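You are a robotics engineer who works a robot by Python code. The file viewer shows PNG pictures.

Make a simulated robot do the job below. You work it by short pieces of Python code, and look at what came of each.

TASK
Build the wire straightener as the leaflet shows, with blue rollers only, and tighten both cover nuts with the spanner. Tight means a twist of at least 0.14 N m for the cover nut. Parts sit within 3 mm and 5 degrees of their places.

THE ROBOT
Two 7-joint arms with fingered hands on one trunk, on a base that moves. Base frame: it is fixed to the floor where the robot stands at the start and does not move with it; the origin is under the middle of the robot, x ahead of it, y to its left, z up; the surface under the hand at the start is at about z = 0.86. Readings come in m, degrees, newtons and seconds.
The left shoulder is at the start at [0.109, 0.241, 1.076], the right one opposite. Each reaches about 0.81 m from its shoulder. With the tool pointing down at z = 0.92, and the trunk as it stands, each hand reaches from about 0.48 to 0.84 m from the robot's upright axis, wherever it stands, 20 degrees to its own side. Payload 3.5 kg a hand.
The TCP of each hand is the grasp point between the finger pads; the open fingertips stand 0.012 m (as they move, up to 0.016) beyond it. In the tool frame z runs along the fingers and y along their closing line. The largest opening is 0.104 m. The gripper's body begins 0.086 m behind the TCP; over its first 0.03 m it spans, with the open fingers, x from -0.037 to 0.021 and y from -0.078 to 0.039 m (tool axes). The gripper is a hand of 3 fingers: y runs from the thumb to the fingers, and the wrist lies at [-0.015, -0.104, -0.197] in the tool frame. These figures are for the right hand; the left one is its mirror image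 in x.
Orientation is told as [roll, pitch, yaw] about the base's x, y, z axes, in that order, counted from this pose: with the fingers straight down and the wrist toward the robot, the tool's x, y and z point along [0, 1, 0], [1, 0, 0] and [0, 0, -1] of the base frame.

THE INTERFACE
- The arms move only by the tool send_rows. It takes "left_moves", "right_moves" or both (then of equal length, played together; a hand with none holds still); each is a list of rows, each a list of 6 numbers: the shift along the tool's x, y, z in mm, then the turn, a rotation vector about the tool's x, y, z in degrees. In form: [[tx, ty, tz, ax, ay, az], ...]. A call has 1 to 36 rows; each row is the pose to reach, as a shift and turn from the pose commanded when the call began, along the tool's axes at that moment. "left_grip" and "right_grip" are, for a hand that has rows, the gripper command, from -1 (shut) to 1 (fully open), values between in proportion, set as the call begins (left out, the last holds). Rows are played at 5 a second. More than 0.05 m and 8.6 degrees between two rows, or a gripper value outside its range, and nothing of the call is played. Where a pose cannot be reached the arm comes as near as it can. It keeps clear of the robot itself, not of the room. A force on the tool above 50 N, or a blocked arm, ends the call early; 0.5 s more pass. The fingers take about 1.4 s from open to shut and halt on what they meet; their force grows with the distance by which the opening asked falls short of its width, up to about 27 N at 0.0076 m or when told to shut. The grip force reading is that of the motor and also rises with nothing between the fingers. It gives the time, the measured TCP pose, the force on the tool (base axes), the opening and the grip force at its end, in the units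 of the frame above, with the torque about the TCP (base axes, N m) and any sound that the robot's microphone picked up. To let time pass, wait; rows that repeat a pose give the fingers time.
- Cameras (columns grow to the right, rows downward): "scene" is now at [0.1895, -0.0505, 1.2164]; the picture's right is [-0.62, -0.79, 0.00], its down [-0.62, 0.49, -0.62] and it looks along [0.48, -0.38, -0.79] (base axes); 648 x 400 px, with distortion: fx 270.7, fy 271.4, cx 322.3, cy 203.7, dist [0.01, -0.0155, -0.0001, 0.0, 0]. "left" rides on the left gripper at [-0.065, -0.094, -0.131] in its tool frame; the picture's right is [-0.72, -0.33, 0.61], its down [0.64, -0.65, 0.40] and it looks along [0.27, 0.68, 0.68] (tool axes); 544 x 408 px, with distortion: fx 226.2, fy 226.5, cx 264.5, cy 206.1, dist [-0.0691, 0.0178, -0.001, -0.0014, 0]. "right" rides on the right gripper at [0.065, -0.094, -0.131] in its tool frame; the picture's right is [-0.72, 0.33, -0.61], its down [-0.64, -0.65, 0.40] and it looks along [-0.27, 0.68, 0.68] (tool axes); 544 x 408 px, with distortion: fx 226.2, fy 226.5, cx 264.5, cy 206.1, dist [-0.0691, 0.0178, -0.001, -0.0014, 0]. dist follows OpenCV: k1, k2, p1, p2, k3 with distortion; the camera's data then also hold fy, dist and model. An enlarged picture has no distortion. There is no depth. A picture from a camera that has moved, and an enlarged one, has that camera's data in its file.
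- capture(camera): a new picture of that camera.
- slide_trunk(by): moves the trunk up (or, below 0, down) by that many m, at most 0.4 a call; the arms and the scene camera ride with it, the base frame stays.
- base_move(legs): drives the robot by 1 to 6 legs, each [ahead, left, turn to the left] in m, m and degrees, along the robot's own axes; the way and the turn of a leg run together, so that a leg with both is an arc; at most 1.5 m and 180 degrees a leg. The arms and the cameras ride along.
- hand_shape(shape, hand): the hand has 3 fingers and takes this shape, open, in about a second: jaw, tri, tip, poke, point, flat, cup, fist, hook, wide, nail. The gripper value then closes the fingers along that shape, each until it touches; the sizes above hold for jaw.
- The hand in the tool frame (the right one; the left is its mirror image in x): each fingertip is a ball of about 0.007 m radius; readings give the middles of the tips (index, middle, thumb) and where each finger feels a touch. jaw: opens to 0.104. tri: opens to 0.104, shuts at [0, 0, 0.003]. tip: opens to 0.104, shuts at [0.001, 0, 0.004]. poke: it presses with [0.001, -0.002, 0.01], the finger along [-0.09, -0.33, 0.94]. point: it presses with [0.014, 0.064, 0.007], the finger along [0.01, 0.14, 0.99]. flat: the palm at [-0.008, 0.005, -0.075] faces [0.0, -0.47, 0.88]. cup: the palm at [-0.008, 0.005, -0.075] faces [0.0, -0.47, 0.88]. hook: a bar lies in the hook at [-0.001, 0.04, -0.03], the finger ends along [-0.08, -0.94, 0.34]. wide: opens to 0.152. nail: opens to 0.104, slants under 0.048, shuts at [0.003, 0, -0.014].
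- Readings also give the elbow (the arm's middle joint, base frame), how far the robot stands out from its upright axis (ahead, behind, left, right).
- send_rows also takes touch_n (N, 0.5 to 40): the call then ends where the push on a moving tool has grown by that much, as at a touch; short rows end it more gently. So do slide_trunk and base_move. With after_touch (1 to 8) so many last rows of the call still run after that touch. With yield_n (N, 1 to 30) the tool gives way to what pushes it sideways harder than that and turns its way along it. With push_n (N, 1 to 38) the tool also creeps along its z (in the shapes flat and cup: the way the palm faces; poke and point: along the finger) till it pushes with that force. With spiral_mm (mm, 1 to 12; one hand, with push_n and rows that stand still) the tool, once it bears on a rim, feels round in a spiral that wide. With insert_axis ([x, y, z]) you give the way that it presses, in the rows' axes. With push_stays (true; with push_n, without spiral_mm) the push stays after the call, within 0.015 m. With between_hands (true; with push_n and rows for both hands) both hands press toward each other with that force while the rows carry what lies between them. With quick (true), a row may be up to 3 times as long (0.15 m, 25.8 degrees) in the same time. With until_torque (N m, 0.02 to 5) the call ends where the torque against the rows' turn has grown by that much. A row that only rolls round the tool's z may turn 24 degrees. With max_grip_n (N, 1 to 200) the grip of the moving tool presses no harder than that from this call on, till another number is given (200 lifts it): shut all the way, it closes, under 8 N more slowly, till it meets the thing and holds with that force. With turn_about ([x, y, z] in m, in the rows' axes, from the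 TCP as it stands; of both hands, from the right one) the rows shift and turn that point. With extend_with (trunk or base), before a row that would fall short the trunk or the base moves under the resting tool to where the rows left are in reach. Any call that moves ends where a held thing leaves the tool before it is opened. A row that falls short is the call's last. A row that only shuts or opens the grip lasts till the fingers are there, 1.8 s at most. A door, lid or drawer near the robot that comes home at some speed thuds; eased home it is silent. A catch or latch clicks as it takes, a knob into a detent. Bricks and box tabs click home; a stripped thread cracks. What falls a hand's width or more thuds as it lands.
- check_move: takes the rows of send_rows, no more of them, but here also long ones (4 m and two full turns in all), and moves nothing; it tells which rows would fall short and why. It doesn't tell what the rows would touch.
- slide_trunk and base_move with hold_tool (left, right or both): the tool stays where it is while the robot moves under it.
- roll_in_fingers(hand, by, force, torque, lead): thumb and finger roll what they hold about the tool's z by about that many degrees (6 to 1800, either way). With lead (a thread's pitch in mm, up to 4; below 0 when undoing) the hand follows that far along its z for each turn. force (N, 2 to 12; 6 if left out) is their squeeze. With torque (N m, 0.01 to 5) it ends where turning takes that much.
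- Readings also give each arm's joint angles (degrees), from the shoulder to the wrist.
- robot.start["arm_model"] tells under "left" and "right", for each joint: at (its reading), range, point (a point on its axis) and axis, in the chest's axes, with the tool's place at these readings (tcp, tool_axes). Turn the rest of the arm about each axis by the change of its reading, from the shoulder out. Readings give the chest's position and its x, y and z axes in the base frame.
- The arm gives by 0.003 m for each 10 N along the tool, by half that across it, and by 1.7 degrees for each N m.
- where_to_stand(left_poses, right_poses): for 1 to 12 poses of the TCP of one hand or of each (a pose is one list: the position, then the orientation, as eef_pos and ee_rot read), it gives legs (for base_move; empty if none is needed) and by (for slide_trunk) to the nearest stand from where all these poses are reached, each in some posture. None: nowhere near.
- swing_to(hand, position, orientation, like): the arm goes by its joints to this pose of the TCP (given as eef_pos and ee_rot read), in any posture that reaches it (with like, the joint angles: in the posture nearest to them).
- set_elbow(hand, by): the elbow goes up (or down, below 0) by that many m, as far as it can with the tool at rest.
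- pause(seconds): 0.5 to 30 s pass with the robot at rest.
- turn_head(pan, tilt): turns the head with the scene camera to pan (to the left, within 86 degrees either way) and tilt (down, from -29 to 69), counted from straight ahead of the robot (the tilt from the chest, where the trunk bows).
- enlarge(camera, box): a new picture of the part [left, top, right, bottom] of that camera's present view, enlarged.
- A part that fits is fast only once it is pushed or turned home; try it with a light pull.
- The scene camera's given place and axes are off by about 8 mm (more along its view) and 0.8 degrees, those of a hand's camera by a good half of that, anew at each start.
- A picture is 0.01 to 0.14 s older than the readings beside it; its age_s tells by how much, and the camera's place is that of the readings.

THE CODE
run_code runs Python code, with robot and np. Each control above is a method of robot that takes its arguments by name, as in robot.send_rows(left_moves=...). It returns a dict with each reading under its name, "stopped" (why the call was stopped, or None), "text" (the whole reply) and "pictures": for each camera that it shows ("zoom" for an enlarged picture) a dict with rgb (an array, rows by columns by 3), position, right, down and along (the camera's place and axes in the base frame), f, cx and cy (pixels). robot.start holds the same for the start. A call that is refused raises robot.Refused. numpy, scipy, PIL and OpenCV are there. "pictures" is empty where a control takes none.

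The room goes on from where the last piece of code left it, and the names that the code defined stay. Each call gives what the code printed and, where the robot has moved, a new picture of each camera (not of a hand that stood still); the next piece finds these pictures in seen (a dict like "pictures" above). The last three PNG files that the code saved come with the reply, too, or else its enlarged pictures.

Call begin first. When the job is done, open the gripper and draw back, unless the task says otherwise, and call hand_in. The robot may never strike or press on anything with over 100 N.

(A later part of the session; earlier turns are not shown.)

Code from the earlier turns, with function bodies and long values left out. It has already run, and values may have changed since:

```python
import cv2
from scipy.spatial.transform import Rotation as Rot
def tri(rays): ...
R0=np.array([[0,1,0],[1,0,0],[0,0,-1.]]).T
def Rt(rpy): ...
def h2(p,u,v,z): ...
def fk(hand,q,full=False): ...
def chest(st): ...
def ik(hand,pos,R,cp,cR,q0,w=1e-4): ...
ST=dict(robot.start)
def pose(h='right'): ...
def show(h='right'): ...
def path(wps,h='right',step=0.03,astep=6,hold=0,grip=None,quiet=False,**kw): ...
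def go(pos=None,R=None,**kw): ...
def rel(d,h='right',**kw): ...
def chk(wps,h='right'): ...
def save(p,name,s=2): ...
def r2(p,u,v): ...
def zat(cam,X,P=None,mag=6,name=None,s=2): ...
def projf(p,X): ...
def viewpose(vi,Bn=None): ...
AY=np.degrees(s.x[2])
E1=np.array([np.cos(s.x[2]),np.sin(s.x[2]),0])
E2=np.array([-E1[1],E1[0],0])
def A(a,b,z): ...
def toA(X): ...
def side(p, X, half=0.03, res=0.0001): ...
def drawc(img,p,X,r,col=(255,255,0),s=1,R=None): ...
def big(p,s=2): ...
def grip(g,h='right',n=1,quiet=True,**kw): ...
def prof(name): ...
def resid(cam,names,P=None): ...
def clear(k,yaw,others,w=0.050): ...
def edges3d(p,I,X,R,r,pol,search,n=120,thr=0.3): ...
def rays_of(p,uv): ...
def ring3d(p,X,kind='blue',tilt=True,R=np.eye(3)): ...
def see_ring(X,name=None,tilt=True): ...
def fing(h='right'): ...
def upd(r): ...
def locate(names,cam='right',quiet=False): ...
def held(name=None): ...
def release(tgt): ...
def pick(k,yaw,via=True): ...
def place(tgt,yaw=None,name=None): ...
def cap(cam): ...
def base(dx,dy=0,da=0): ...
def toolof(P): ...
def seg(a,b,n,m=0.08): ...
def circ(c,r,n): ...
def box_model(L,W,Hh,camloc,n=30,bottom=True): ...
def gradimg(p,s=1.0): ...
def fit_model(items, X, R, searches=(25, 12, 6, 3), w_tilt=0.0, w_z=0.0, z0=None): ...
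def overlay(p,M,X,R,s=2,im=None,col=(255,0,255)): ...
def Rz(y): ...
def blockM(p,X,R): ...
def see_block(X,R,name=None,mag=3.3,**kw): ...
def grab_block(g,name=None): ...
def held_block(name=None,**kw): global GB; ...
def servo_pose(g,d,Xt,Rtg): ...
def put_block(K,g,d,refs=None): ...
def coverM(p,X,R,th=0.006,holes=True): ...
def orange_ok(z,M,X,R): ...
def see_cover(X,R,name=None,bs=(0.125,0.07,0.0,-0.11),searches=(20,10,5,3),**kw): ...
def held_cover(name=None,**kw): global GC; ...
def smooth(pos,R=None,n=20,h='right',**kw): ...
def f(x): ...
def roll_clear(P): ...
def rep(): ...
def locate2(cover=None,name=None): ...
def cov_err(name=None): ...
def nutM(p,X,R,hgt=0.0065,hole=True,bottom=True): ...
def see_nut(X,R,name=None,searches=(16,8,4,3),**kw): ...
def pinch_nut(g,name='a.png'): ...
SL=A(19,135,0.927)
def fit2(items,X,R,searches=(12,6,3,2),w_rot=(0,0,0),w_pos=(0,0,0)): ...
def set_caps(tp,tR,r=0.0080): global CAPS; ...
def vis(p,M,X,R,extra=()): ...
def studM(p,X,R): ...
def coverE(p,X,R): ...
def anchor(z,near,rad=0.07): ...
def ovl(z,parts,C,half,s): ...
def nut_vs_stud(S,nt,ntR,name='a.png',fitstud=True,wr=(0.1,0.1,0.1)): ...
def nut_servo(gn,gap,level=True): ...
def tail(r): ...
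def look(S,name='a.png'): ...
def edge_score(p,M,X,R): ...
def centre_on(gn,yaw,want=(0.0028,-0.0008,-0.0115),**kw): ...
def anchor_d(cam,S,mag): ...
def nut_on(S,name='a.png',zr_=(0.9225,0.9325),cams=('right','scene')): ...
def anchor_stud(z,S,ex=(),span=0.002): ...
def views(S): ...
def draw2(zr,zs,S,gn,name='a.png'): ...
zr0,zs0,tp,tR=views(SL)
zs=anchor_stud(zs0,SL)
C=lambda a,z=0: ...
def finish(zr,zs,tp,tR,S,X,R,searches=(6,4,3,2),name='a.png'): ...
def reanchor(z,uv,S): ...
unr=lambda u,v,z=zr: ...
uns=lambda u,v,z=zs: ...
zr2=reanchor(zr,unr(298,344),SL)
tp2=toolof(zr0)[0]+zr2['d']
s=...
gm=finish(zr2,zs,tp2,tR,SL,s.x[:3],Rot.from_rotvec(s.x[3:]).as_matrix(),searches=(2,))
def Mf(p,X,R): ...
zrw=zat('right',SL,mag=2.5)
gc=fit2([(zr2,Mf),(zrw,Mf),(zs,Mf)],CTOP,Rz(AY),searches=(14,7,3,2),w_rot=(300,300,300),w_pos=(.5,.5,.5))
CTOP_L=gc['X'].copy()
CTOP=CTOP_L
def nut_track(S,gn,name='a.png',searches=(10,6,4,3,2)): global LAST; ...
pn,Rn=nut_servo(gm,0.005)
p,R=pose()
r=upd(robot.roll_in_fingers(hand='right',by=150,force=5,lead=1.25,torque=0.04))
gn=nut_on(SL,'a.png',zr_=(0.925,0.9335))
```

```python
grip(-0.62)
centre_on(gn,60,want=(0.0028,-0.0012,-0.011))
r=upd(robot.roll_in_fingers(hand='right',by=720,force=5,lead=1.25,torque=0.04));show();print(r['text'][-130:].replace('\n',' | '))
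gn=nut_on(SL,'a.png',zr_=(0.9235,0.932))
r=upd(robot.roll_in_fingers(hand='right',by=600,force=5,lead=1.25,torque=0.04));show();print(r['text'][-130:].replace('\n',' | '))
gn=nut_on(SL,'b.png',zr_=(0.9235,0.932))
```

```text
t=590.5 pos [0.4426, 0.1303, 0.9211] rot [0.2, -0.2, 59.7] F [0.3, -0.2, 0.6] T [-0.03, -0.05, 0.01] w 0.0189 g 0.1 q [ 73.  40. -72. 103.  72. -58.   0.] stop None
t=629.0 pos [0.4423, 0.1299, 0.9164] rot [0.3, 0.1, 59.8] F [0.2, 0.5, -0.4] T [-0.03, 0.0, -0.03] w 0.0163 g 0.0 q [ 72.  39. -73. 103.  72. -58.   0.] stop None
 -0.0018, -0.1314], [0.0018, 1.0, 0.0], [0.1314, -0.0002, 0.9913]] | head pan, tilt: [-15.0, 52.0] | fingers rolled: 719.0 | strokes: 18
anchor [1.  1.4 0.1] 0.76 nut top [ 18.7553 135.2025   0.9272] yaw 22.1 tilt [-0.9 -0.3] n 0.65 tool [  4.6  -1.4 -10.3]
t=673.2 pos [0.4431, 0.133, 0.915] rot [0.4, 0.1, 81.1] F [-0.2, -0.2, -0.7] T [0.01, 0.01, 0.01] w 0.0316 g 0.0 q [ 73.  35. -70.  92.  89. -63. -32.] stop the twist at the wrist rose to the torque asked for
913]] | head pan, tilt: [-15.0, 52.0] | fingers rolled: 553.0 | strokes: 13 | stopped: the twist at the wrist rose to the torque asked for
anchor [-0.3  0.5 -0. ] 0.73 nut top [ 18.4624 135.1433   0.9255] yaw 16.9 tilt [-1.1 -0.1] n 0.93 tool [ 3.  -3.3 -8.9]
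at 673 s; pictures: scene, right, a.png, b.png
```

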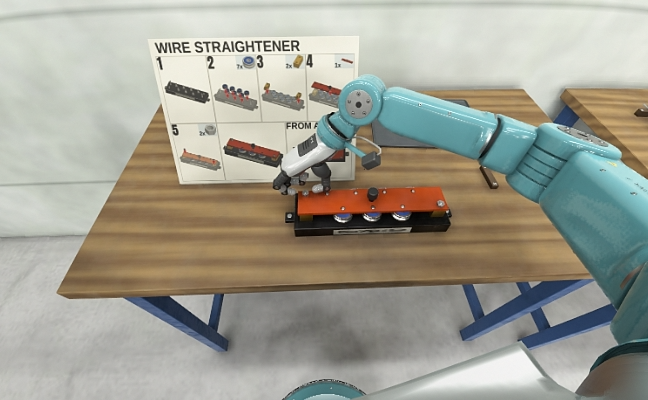

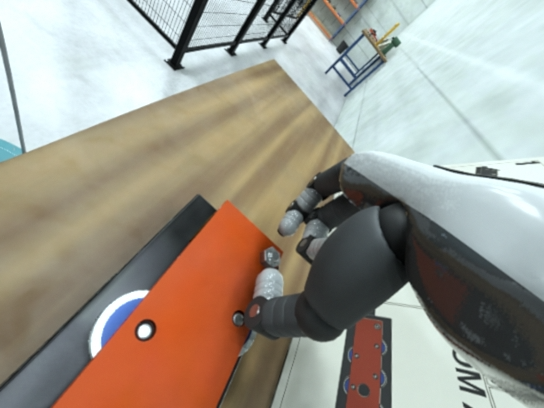

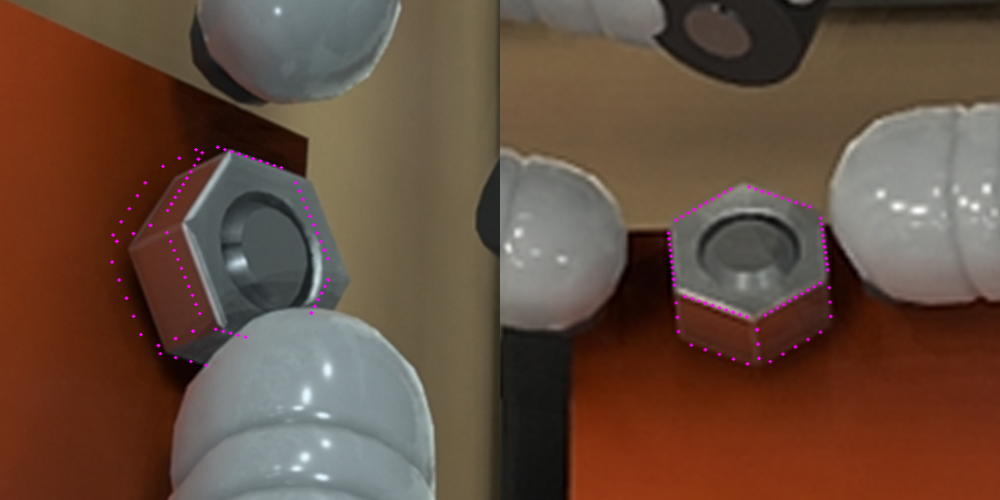

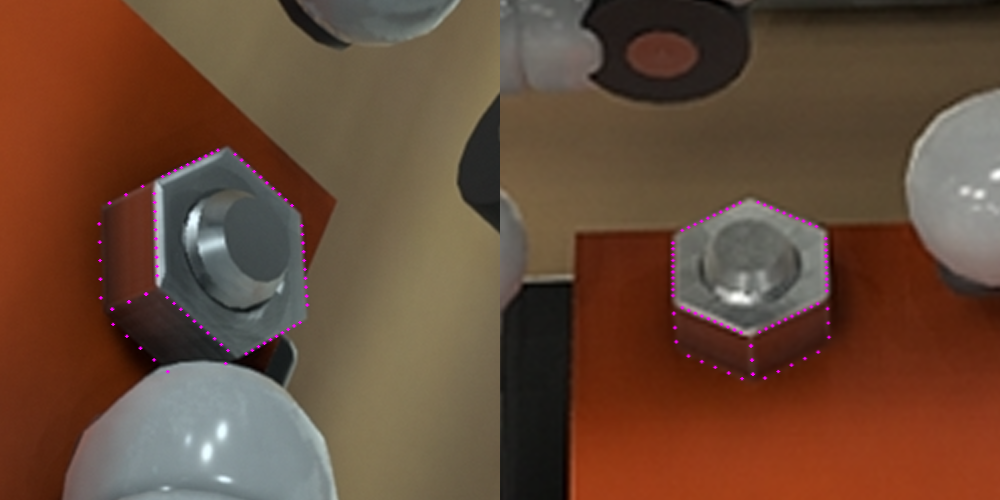

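```python
rel([0,0,0.07],step=0.012)
go([0.40,-0.02,1.02],[0,0,40])
r=upd(robot.base_move(legs=[[0,-0.27,0],[0.06,0,0]]));print(ST['robot x, y, heading'],r['stopped']);show()
upd(robot.turn_head(pan=5,tilt=35))
pt=A(330,-110,1.0)
chk([(pt,[0,0,60])])
go(pt,[0,0,60],hold=2)
H=cap('right');save(H,'a.png')
```

```text
t=674.8 pos [0.4418, 0.1325, 0.9866] rot [0.4, 0.2, 81.1] F [-0.4, -0.5, 0.4] T [0.03, -0.04, 0.0] w 0.0316 g 0.1 q [ 79.  35. -67.  94.  93. -70. -28.] stop None
t=676.8 pos [0.3997, -0.019, 1.0192] rot [0.0, 0.2, 39.9] F [-0.7, 0.7, 0.1] T [0.0, -0.01, 0.02] w 0.0316 g 0.0 q [ 77.  68. -62. 122.  80. -65.  13.] stop None
[0.0026, -0.0571, -0.4] None
t=679.9 pos [0.4602, -0.292, 1.0197] rot [0.1, 0.0, 39.7] F [0.4, 0.5, -0.1] T [-0.02, -0.01, -0.03] w 0.0316 g 0.0 q [ 77.  68. -62. 122.  80. -65.  13.] stop None
every row is in reach
right fingertips at the last pose, as now bent (base frame): [[0.695, -0.157, 1.014], [0.691, -0.185, 1.048], [0.672, -0.198, 1.015]]
t=683.8 pos [0.6843, -0.1776, 1.0015] rot [0.0, -0.1, 60.4] F [0.0, 0.0, 0.3] T [-0.02, 0.05, 0.01] w 0.0316 g 0.1 q [ 91.   9. -61.  26.  89. -71. -50.] stop None
at 684 s; pictures: scene, right, left, a.png
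```

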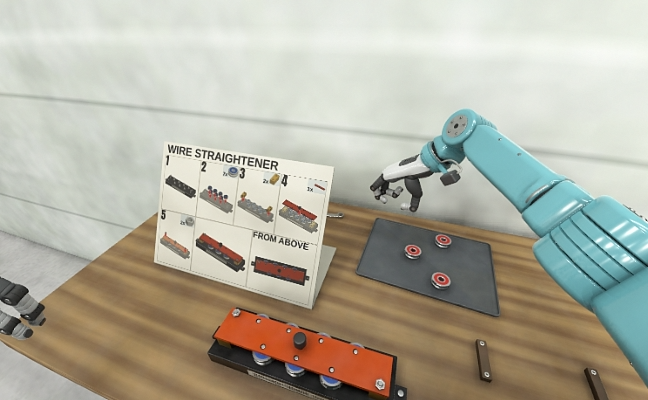

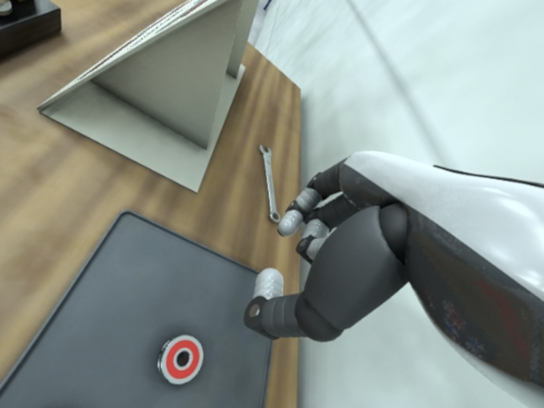

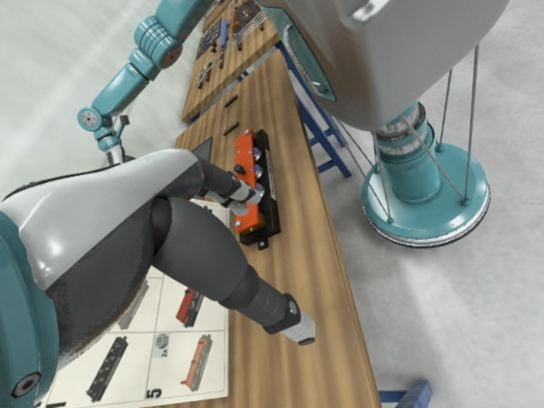

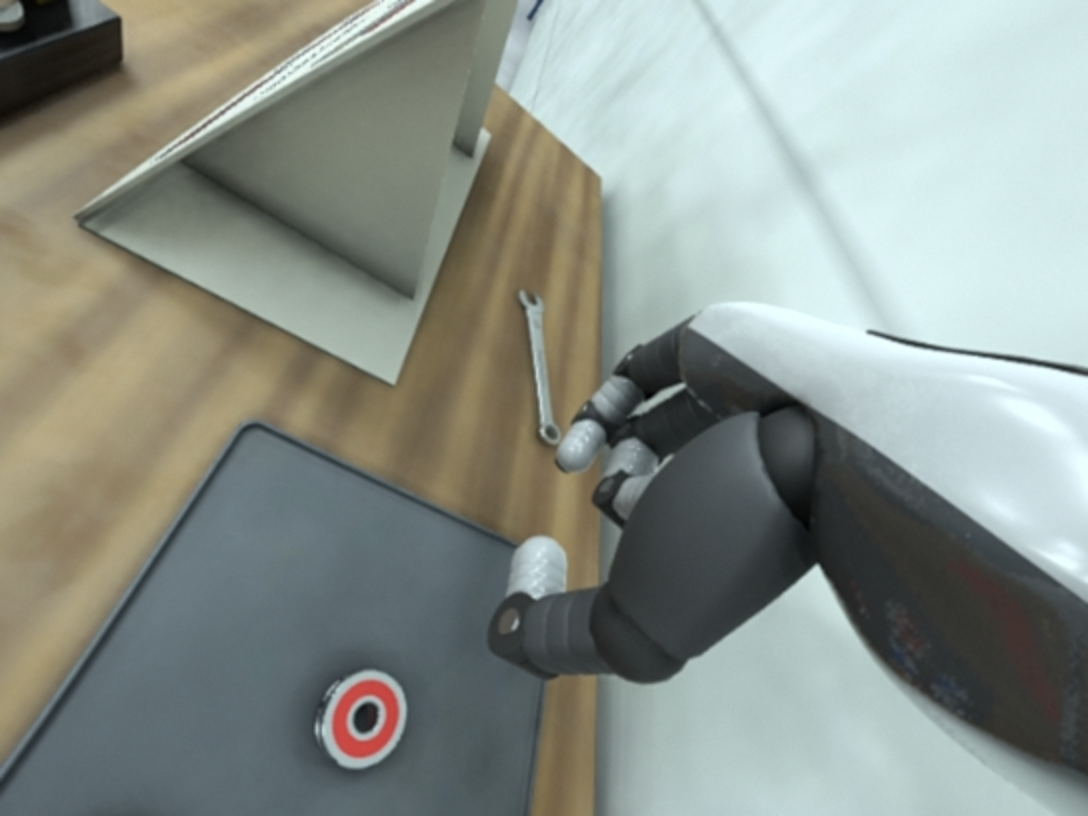

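```python
for n,p,z in [('plate rear corner',(395,385),.8615),('front corner',(76,220),.8615),('strut foot',(413,298),.863),('tray corner',(247,422),.866),('tray far',(545,560),.866),('table back',(600,560),.8615),('table back2',(601,180),.8615),('ring',(549,434),.868),('open',(528,297),.866)]:
    print(n,toA(h2(H,*p,z)).round(3),h2(H,*p,z))
SPr=h2(H,549,434,.868);SPo=h2(H,530,303,.866)
za=zat('right',SPr*0.85+SPo*0.15,H,mag=6,name='a.png');zb=zat('right',SPo,H,mag=6,name='b.png')
zs=zat('scene',SPr,mag=6,name='c.png')
```

```text
plate rear corner [294.866  17.122   0.862] [ 0.6816 -0.0472  0.8615]
front corner [102.909  19.531   0.862] [ 0.4954 -0.0005  0.8615]
strut foot [284.271 100.64    0.863] [0.6906 0.0365 0.863 ]
tray corner [225.416 -52.975   0.866] [ 0.5978 -0.0993  0.866 ]
tray far [436.526 -66.777   0.866] [ 0.8    -0.1616  0.866 ]
table back [496.809 -48.99    0.862] [ 0.8628 -0.1582  0.8615]
table back2 [492.577 578.424   0.862] [1.0038 0.4531 0.8615]
ring [427.887  38.406   0.868] [ 0.8159 -0.0573  0.868 ]
open [387.464 184.997   0.866] [0.8105 0.0947 0.866 ]
at 684 s; pictures: a.png, b.png, c.png
```

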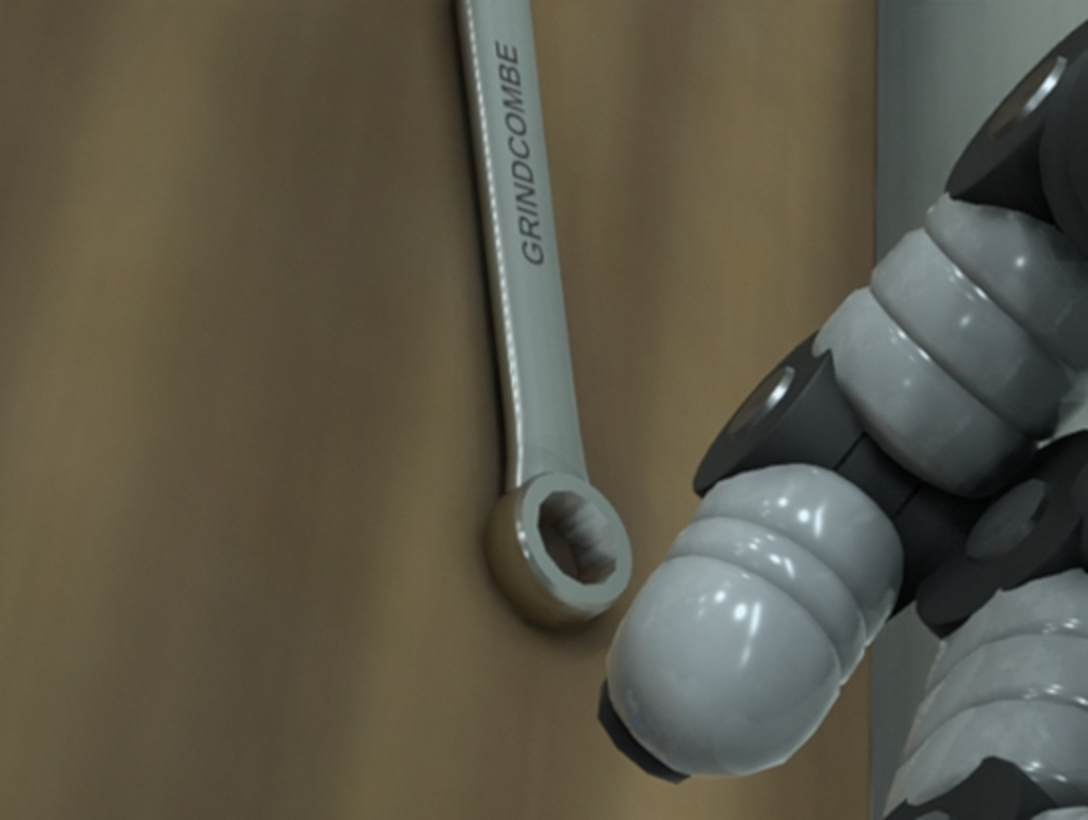

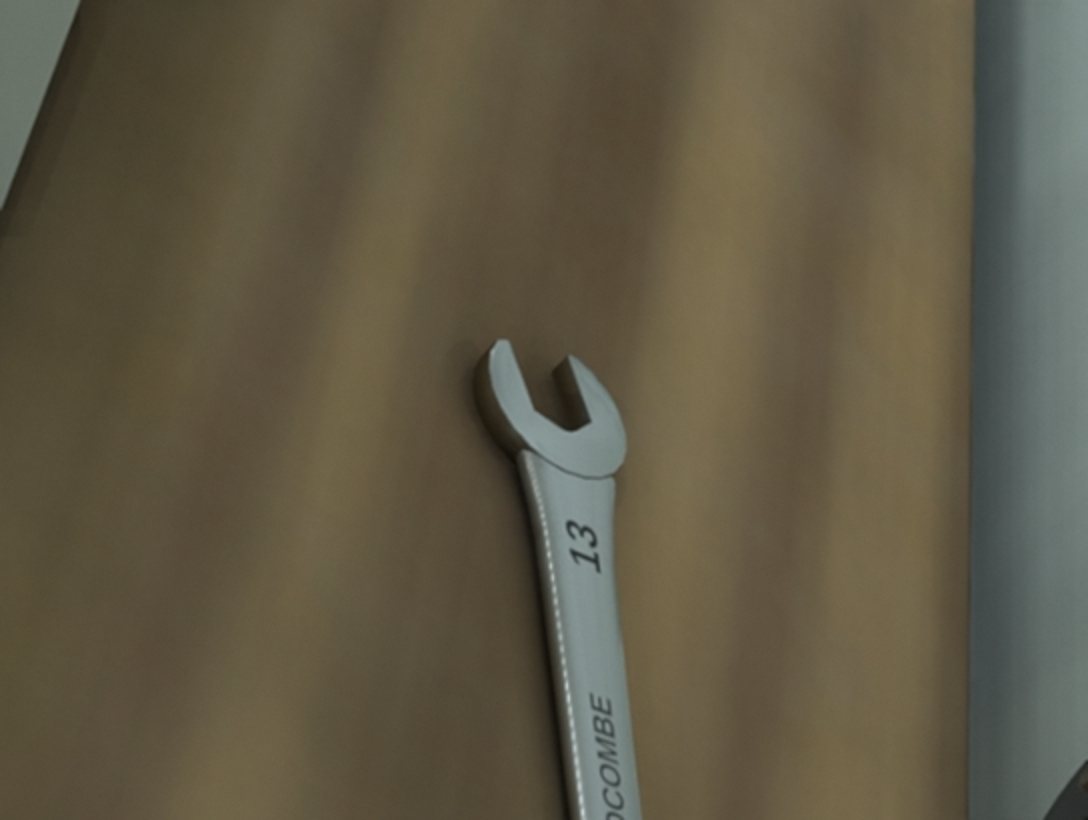

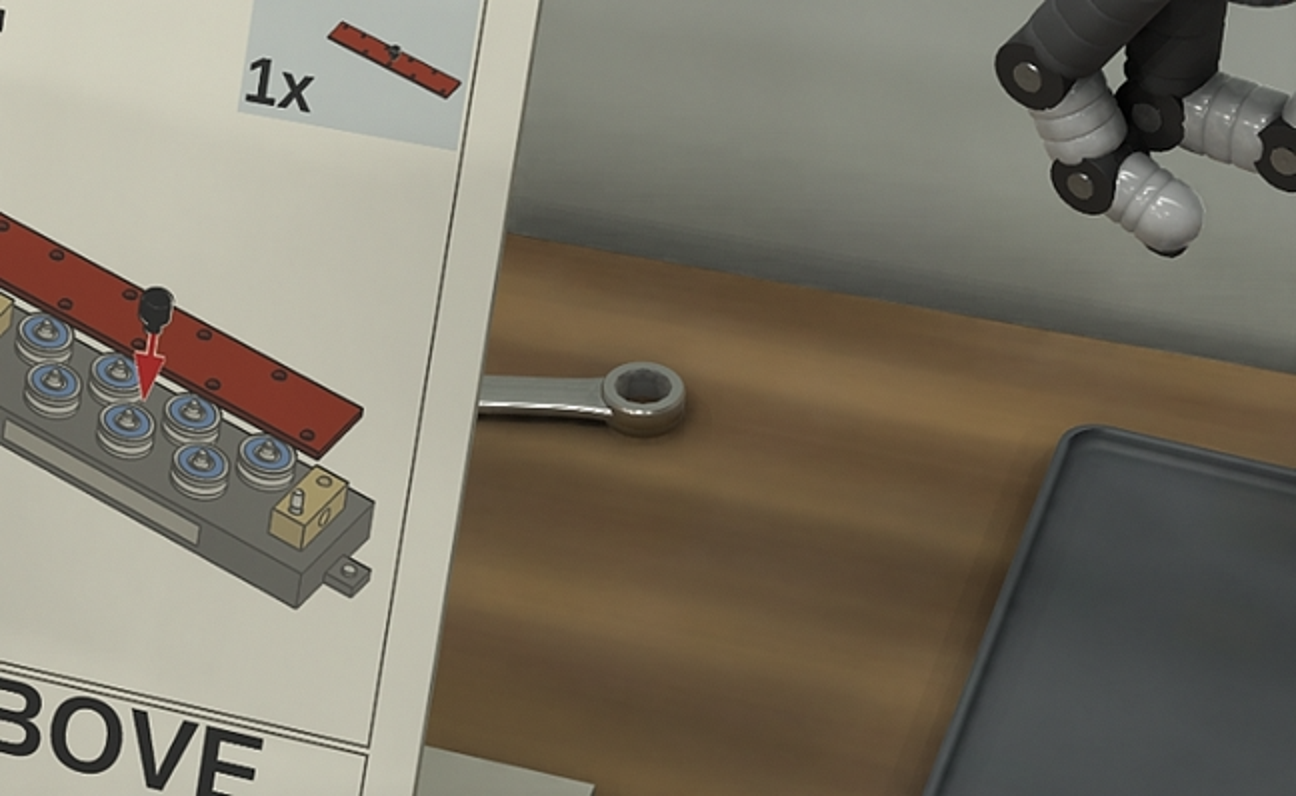

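```python
gl=np.array([[105+157*t,b,0.8615+0.2605*t] for t in np.linspace(0,1,31) for b in np.r_[np.arange(18,200,8),np.arange(200,440,30)]]+[[a,100,0.8615+0.24*t] for t in np.linspace(0,1,20) for a in np.linspace(105+145*t,284-30*t,8)])
LEAF=np.array([A(*p) for p in gl])
def segd(P,a,b):
    ab=b-a;t=np.clip((P-a)@ab/(ab@ab+1e-12),0,1);return np.linalg.norm(P-(a+t[:,None]*ab),axis=1).min()
def arm_caps(q,cp,cR):
    P,R,pts=fk('right',q,True); P=cp+cR@P;R=cR@R;pts=[cp+cR@p for p in pts]
    T=lambda v:P+R@np.array(v)
    return {'upper':(pts[1],pts[3],0.06),'fore':(pts[3],pts[5],0.042),'wrist':(pts[5],pts[5],0.052),'palm':(pts[5],T([-0.008,-0.02,-0.11]),0.035),'cam':(T([0.065,-0.094,-0.131]),T([0.07,-0.11,-0.15]),0.028),'camarm':(T([0.065,-0.10,-0.14]),T([0,-0.07,-0.155]),0.02),'fing':(T([0,0.035,-0.07]),T([0,0.045,-0.03]),0.025),'thumb':(T([0,-0.03,-0.09]),T([0,-0.04,-0.02]),0.018)}
def clearance(q,cp,cR):
    c={k:segd(LEAF,a,b)-r for k,(a,b,r) in arm_caps(q,cp,cR).items()}; k=min(c,key=c.get); return c[k],k
def chest_at(x,y,hd,low=False):
    Rb=Rz(hd); off,til=((0.089,1.082),14.4) if low is True else ((0.069,1.14),11.0) if low=='mid' else ((0.048,1.199),7.6)
    return np.array([x,y,0])+Rb@np.array([off[0],0,off[1]]),Rb@Rot.from_euler('y',til,degrees=True).as_matrix()
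u=(SPo-SPr)*[1,1,0];u/=np.linalg.norm(u);SY=np.degrees(np.arctan2(u[1],u[0]));print(SY,np.linalg.norm(SPo-SPr))
def pickpose(s,roll,pitch=0):
    C=SPr+u*(0.082-s);C[2]=0.8615
    R=Rz(SY-90)@Rot.from_euler('xy',[roll,pitch],degrees=True).as_matrix()@R0
    return C-R@np.array([0.0025,0,-0.006]),R
qn=np.array([85,25,-75,60,80,-65,10.])
for (x,y,hd) in[(0.03,-0.05,30),(0.03,-0.10,45),(0.0,-0.2,50)]:
  cp,cR=chest_at(x,y,hd,'mid');print('stand',x,y,hd,'edge gap',round(-toA([x,y,0])[0]-153))
  for s_ in(0,0.04,0.075):
    out=[]
    for roll in(0,10,20,30,40):
        p,R=pickpose(s_,roll); q,e,m=ik('right',p,R,cp,cR,qn); c,k=clearance(q,cp,cR); out.append(f'{roll}:e{e*1e3:.0f} m{m:.0f} c{c*1e3:.0f}{k}')
    print(' ',s_,out)
```

```text
91.42839597949629 0.14497643387799636
stand 0.03 -0.05 30 edge gap 185
  0 ['0:e0 m47 c2fore', '10:e0 m53 c11cam', '20:e0 m60 c5cam', '30:e0 m65 c18cam', '40:e0 m65 c40cam']
  0.04 ['0:e0 m47 c4cam', '10:e0 m54 c8cam', '20:e0 m61 c27cam', '30:e0 m68 c52cam', '40:e0 m67 c74cam']
  0.075 ['0:e0 m48 c12cam', '10:e0 m55 c34cam', '20:e0 m62 c58cam', '30:e0 m69 c78cam', '40:e0 m68 c93cam']
stand 0.03 -0.1 45 edge gap 174
  0 ['0:e0 m44 c5wrist', '10:e0 m51 c11cam', '20:e0 m59 c5cam', '30:e0 m63 c18cam', '40:e0 m64 c40cam']
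  0.04 ['0:e0 m45 c4cam', '10:e0 m53 c8cam', '20:e0 m61 c27cam', '30:e0 m61 c52cam', '40:e0 m62 c74cam']
  0.075 ['0:e0 m47 c12cam', '10:e0 m55 c34cam', '20:e0 m59 c58cam', '30:e0 m60 c78cam', '40:e0 m61 c93cam']
stand 0.0 -0.2 50 edge gap 180
  0 ['0:e0 m43 c3fore', '10:e0 m52 c11cam', '20:e0 m58 c5cam', '30:e0 m61 c18cam', '40:e0 m63 c40cam']
  0.04 ['0:e0 m47 c4cam', '10:e0 m53 c8cam', '20:e0 m60 c27cam', '30:e0 m67 c52cam', '40:e0 m67 c74cam']
  0.075 ['0:e0 m47 c12cam', '10:e0 m54 c34cam', '20:e0 m62 c58cam', '30:e0 m70 c78cam', '40:e0 m70 c93cam']
at 684 s; pictures: none, as the robot has not moved
```

```python
cp,cR=chest_at(0.03,-0.05,30,'mid')
PK=np.array([0.001,-0.002,0.01])
for yaw in(20,40,60):
  for roll,pitch in((0,0),(10,-10),(0,-15)):
    R=Rz(yaw)@Rot.from_euler('xy',[roll,pitch],degrees=True).as_matrix()@R0; out=[]
    for P in(A(428,38,0.866),A(428,38,0.93),A(425,-47,0.866)):
        q,e,m=ik('right',P-R@PK,R,cp,cR,qn); c,k=clearance(q,cp,cR); out.append(f'e{e*1e3:.0f} m{m:.0f} c{c*1e3:.0f}{k}')
    print(yaw,roll,pitch,out,q.round())
go([0.42,-0.42,1.08],[0,0,20],step=0.04)
upd(robot.slide_trunk(by=-0.06))
base(0.027,0.007,30.4);show();show('left');print(ST['chest position'],cp)
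upd(robot.turn_head(pan=-25,tilt=35))
```

```text
20 0 0 ['e0 m55 c45cam', 'e0 m49 c21cam', 'e0 m57 c76cam'] [ 73.  63. -61.  80.  60. -58.  29.]
20 10 -10 ['e0 m67 c57cam', 'e0 m61 c25cam', 'e0 m59 c104cam'] [ 59.  69. -52.  85.  64. -41.  30.]
20 0 -15 ['e0 m60 c44cam', 'e0 m57 c11cam', 'e0 m50 c84cam'] [ 61.  70. -57.  94.  42. -43.  47.]
40 0 0 ['e0 m57 c65cam', 'e0 m52 c34cam', 'e0 m58 c112cam'] [ 69.  61. -52.  72.  76. -57.  -5.]
40 10 -10 ['e0 m60 c92cam', 'e0 m58 c66cam', 'e0 m66 c151cam'] [ 57.  63. -39.  71.  91. -49. -17.]
40 0 -15 ['e0 m69 c75cam', 'e0 m65 c50cam', 'e0 m61 c136cam'] [ 53.  69. -43.  83.  77. -37.  -3.]
60 0 0 ['e0 m43 c98cam', 'e0 m45 c71cam', 'e0 m50 c155cam'] [ 70.  56. -46.  59.  88. -65. -38.]
60 10 -10 ['e0 m30 c136cam', 'e0 m36 c111cam', 'e0 m45 c174fing'] [ 66.  52. -33.  47.  98. -70. -51.]
60 0 -15 ['e0 m56 c126cam', 'e0 m55 c101cam', 'e0 m62 c169fing'] [ 55.  61. -34.  66. 101. -53. -47.]
t=686.4 pos [0.4196, -0.4178, 1.079] rot [-0.1, -0.2, 19.7] F [0.1, 0.1, 0.2] T [0.01, -0.02, 0.01] w 0.0316 g 0.0 q [ 80.  92. -56. 125.  90. -67.  16.] stop None
base [0.0228, -0.042, 30.1] None
t=689.8 pos [0.5712, -0.1443, 1.0196] rot [-0.1, 0.0, 50.1] F [0.2, 0.6, 1.1] T [0.01, 0.01, 0.01] w 0.0316 g 0.0 q [ 56.  98. -33. 128.  94. -61.  16.] stop None
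t=689.8 pos [0.075, 0.4503, 1.0397] rot [-0.3, 0.2, -54.7] F [-0.6, -0.4, -0.5] T [-0.01, 0.0, -0.03] w 0.1037 g 0.1 q [ 69. 112. -49. 117. 141. -85. -74.] stop None
[0.0826, -0.0082, 1.1434] [ 0.0898 -0.0155  1.14  ]
at 691 s; pictures: scene, right, left
```

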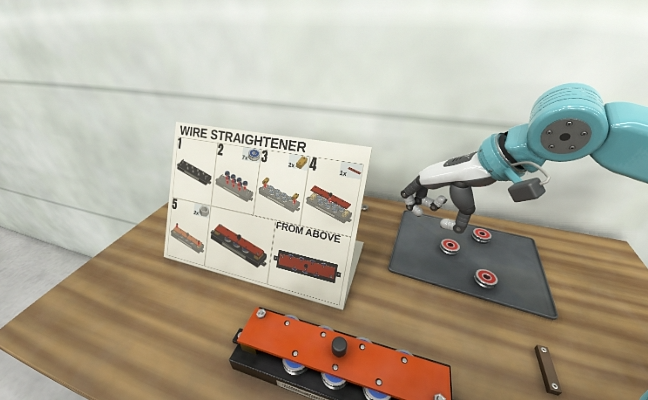

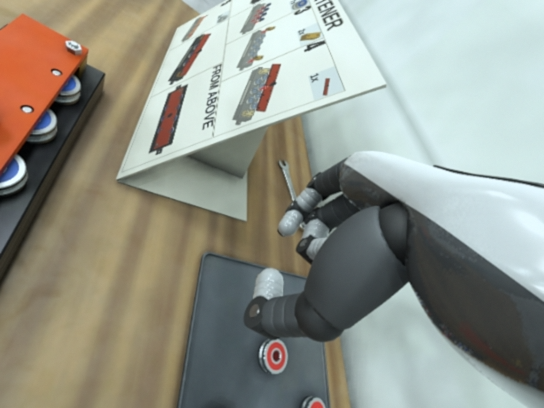

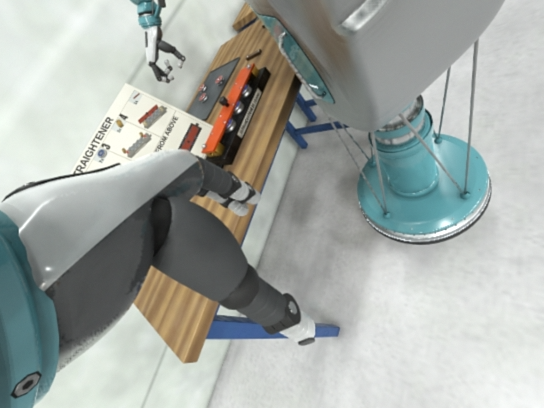

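```python
def safe(wps):
    cp,cR=chest(ST); q=np.array(ST['right_joint angles']); p0,R0_=pose(); m=(1,'')
    for pos,R in wps:
        R=R0_ if R is None else (Rt(R) if np.ndim(R)==1 else R); rv=Rot.from_matrix(R0_.T@R).as_rotvec()
        for t in(0.25,0.5,0.75,1):
            q,e,mm=ik('right',p0+(np.array(pos)-p0)*t,R0_@Rot.from_rotvec(rv*t).as_matrix(),cp,cR,q); m=min(m,clearance(q,cp,cR)); assert e<0.002,e
        p0,R0_=np.array(pos),R
    print('leaflet clearance',round(m[0]*1e3),m[1]); return m[0]
def nowclear(): print('now',clearance(np.array(ST['right_joint angles']),*chest(ST)))
upd(robot.hand_shape(shape='poke',hand='right'));fing()
Rd=Rt([0,0,60])
wps=[(A(300,-110,0.97),Rd),(A(410,-50,0.93),Rd),(A(420,10,0.90),Rd)]
assert safe(wps)>0.03
path(wps,hold=2);nowclear()
za=zat('right',SPr+[0,0,0.01],mag=3.5,name='a.png');zs=zat('scene',SPr+[0,0,0.02],mag=6,name='b.png')
```

```text
tips [[0.0024, 0.0041, 0.0039], [-0.0091, -0.0031, -0.0451], [0.0121, 0.0003, -0.0379]] touch None
leaflet clearance 63 fing
t=695.7 pos [0.8003, -0.0825, 0.9005] rot [-0.1, 0.0, 59.9] F [0.8, -0.2, -0.3] T [0.01, 0.0, 0.0] w 0.0001 g 0.0 q [ 74.  47. -41.  54.  79. -70. -35.] stop None
now (np.float64(0.09947257528570272), 'cam')
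at 696 s; pictures: scene, right, a.png, b.png
```

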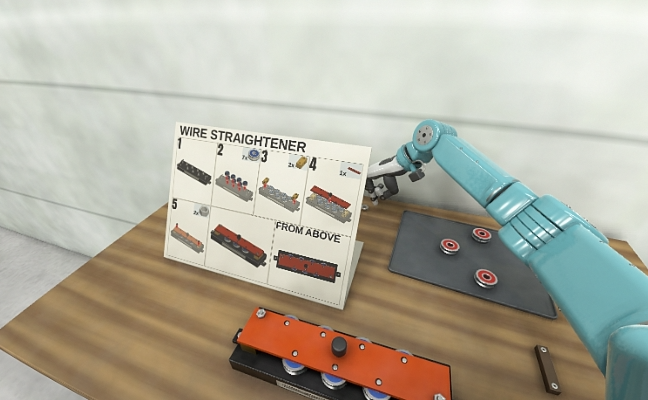

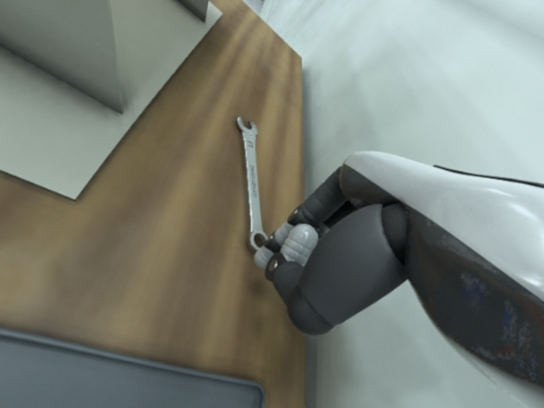

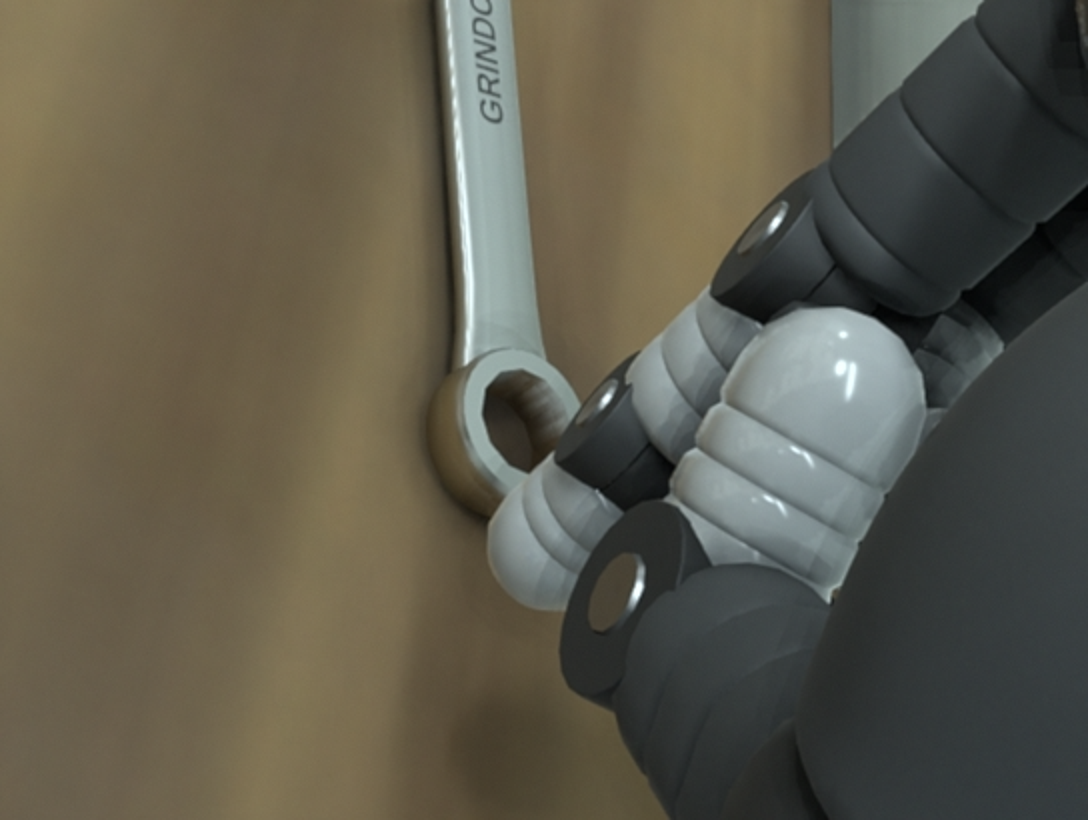

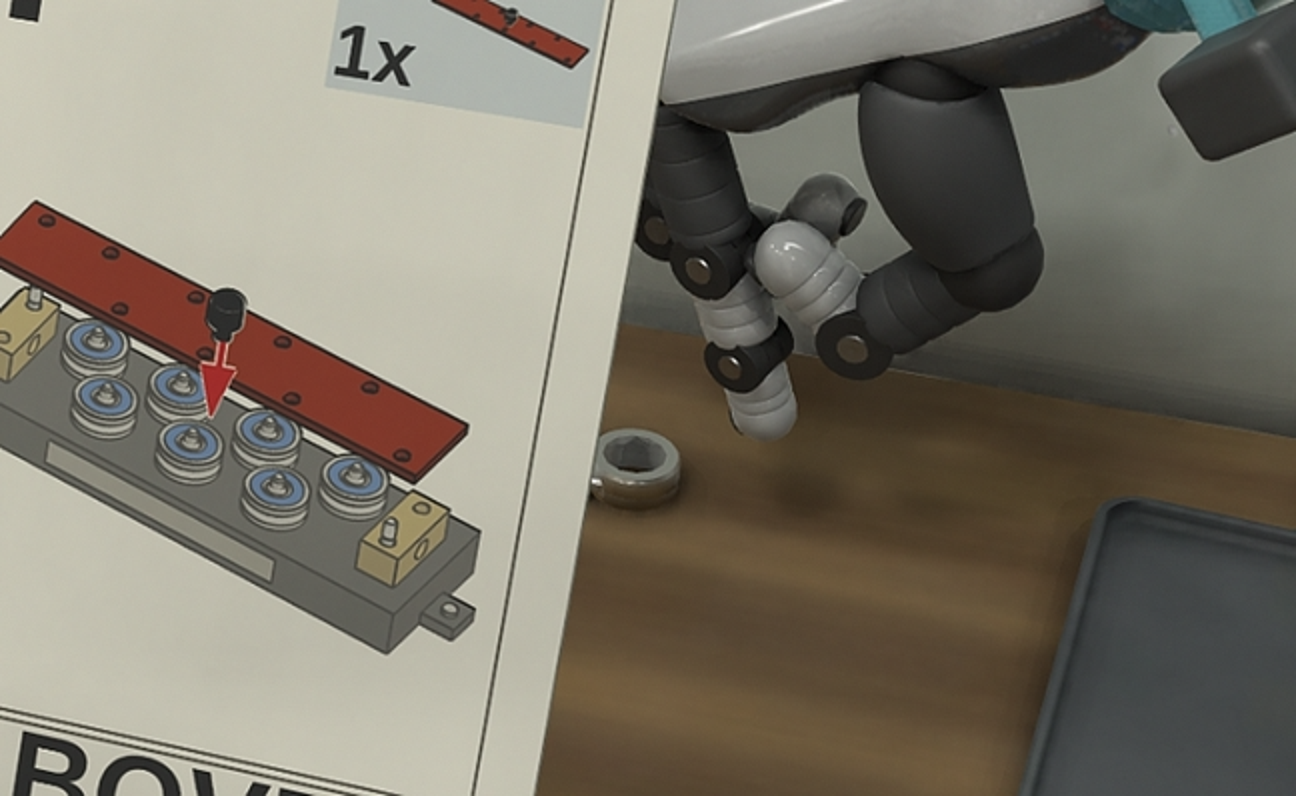

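```python
X,e=tri([r2(za,529,420),r2(zs,637,452)]);print(X,toA(X),e)
zh=X[2]
Xo=SPo
zb=zat('right',SPr+u*0.14,mag=5);zm=zat('right',SPr+u*0.075,mag=4)
def orthoR(p,X,yaw,L,W,res=0.0002):
    gx=(np.arange(int(L/res))+.5)*res-L/2; gy=-((np.arange(int(W/res))+.5)*res-W/2)
    U,V=np.meshgrid(gx,gy); Pw=np.array(X)+U[...,None]*Rz(yaw)[:,0]+V[...,None]*Rz(yaw)[:,1]
    uv=projf(p,Pw.reshape(-1,3)).reshape(*U.shape,2).astype(np.float32)
    return cv2.remap(p['rgb'],uv[...,0],uv[...,1],cv2.INTER_CUBIC)
RC=h2(za,529,420,0.871)
C=RC+u*0.075
ims=[orthoR(p,np.r_[C[:2],z],SY,0.2,0.05) for p,z in((za,0.871),(zm,0.8675),(zb,0.8675))]
for im in ims:
    for i in range(0,1000,50): cv2.line(im,(i+25,120),(i+25,130),(255,0,0),1)
save(np.vstack(ims),'a.png',1.2);print(RC,SY)
```

```text
[ 0.8196 -0.0562  0.87  ] [431.1734  40.2445   0.87  ] [np.float64(0.0001582806556258494), np.float64(0.00015828065562570933)]
[ 0.8189 -0.0566  0.871 ] 91.42839597949629
at 696 s; pictures: a.png
```

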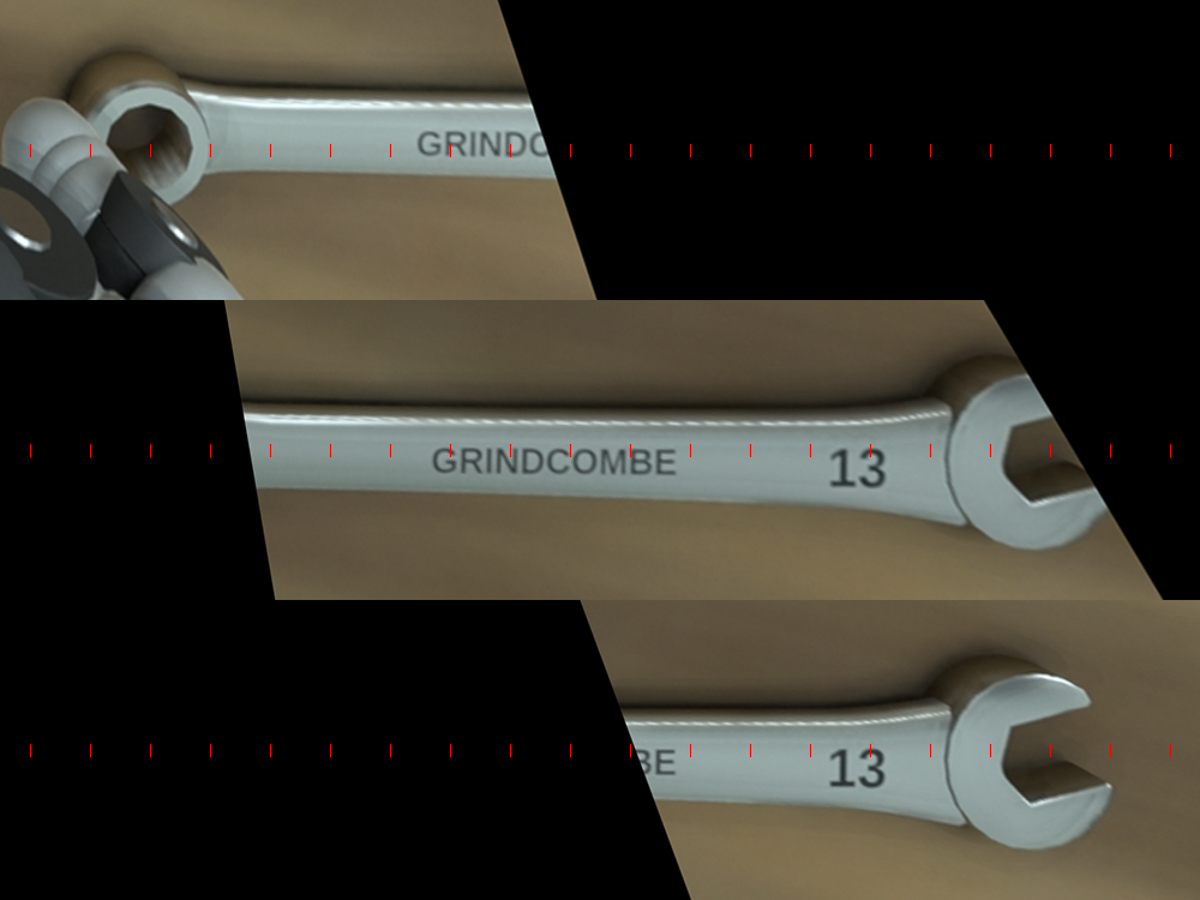

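```python
HOME_R=np.array([0.8192,-0.0564,0.870]);HOME_Y=90.6
TB=np.array([0.0024,0.0041,0.0039]);Rd=Rt([0,0,60])
p1=HOME_R-Rd@TB
path([(p1+[0,0,0.018],Rd)],step=0.01,hold=1)
r=go(p1+[0,0,0.0025],Rd,step=0.0015,touch_n=2,hold=1);fing()
zat('right',HOME_R,mag=4,name='a.png',s=1.3)
zat('scene',HOME_R,mag=6,name='b.png',s=1.3)
```

```text
t=696.8 pos [0.82, -0.0617, 0.8922] rot [0.0, -0.1, 59.9] F [0.0, -0.5, 0.3] T [0.03, 0.01, 0.0] w 0.0001 g 0.2 q [ 79.  39. -42.  40.  77. -69. -41.] stop None
t=699.8 pos [0.8198, -0.0611, 0.8769] rot [-0.1, 0.0, 59.9] F [0.5, -0.3, 0.8] T [-0.01, -0.02, -0.01] w 0.0001 g 0.0 q [ 77.  39. -42.  40.  77. -67. -42.] stop None
tips [[0.0023, 0.0008, 0.003], [-0.0093, -0.0035, -0.0466], [0.0056, -0.0032, -0.0406]] touch [[0.0026, -0.0037, 0.0069], None, None]
at 700 s; pictures: scene, right, a.png, b.png
```

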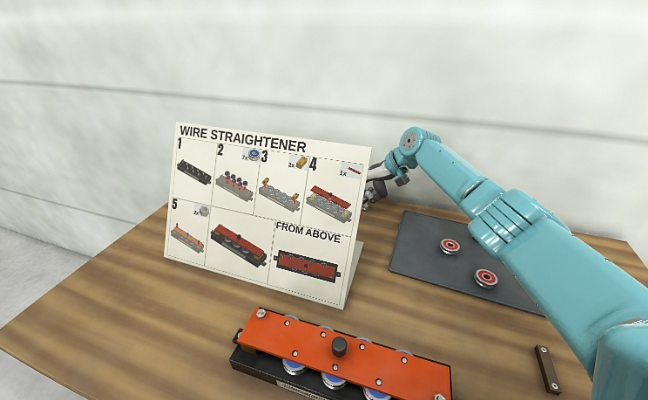

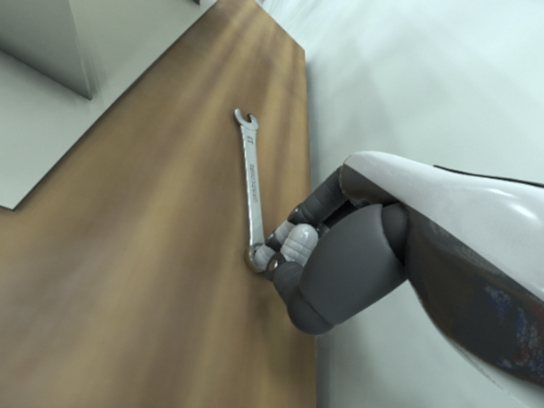

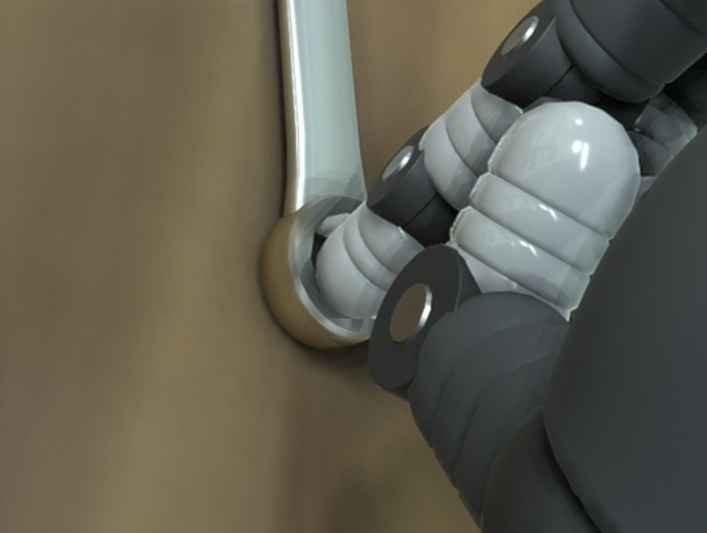

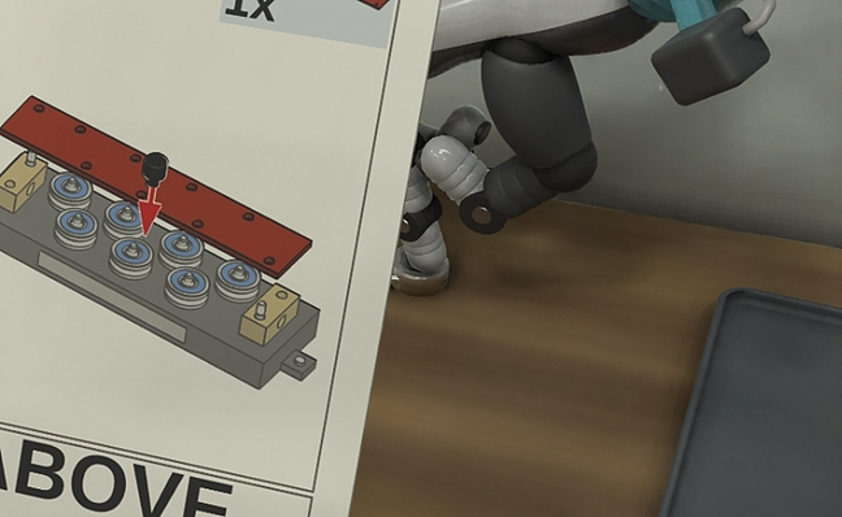

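```python
r=rel(0.005*E1-0.086*E2+[0,0,-0.0005],step=0.004,touch_n=5,hold=1);fing()
rel([0,0,0.03],step=0.005,hold=1);fing()
save(cap('right'),'a.png',1.5)
zs=zat('scene',A(425,0,0.87),mag=6,name='b.png')
```

```text
t=704.8 pos [0.8043, -0.1437, 0.8764] rot [0.1, 0.1, 60.1] F [0.6, 0.5, 2.6] T [0.02, -0.02, -0.02] w 0.0001 g 0.1 q [ 70.  51. -40.  49.  85. -69. -46.] stop None
tips [[0.0021, 0.0018, 0.0032], [-0.0093, -0.0035, -0.0466], [0.0056, -0.0032, -0.0406]] touch [[0.0013, -0.0018, 0.0076], None, None]
t=706.4 pos [0.805, -0.146, 0.9051] rot [0.1, 0.1, 60.1] F [0.2, -0.3, 0.8] T [0.01, 0.02, 0.01] w 0.0001 g 0.1 q [ 73.  52. -40.  51.  84. -72. -43.] stop None
tips [[0.002, 0.0006, 0.0029], [-0.0093, -0.0035, -0.0466], [0.0056, -0.0032, -0.0406]] touch None
at 706 s; pictures: scene, right, a.png, b.png
```

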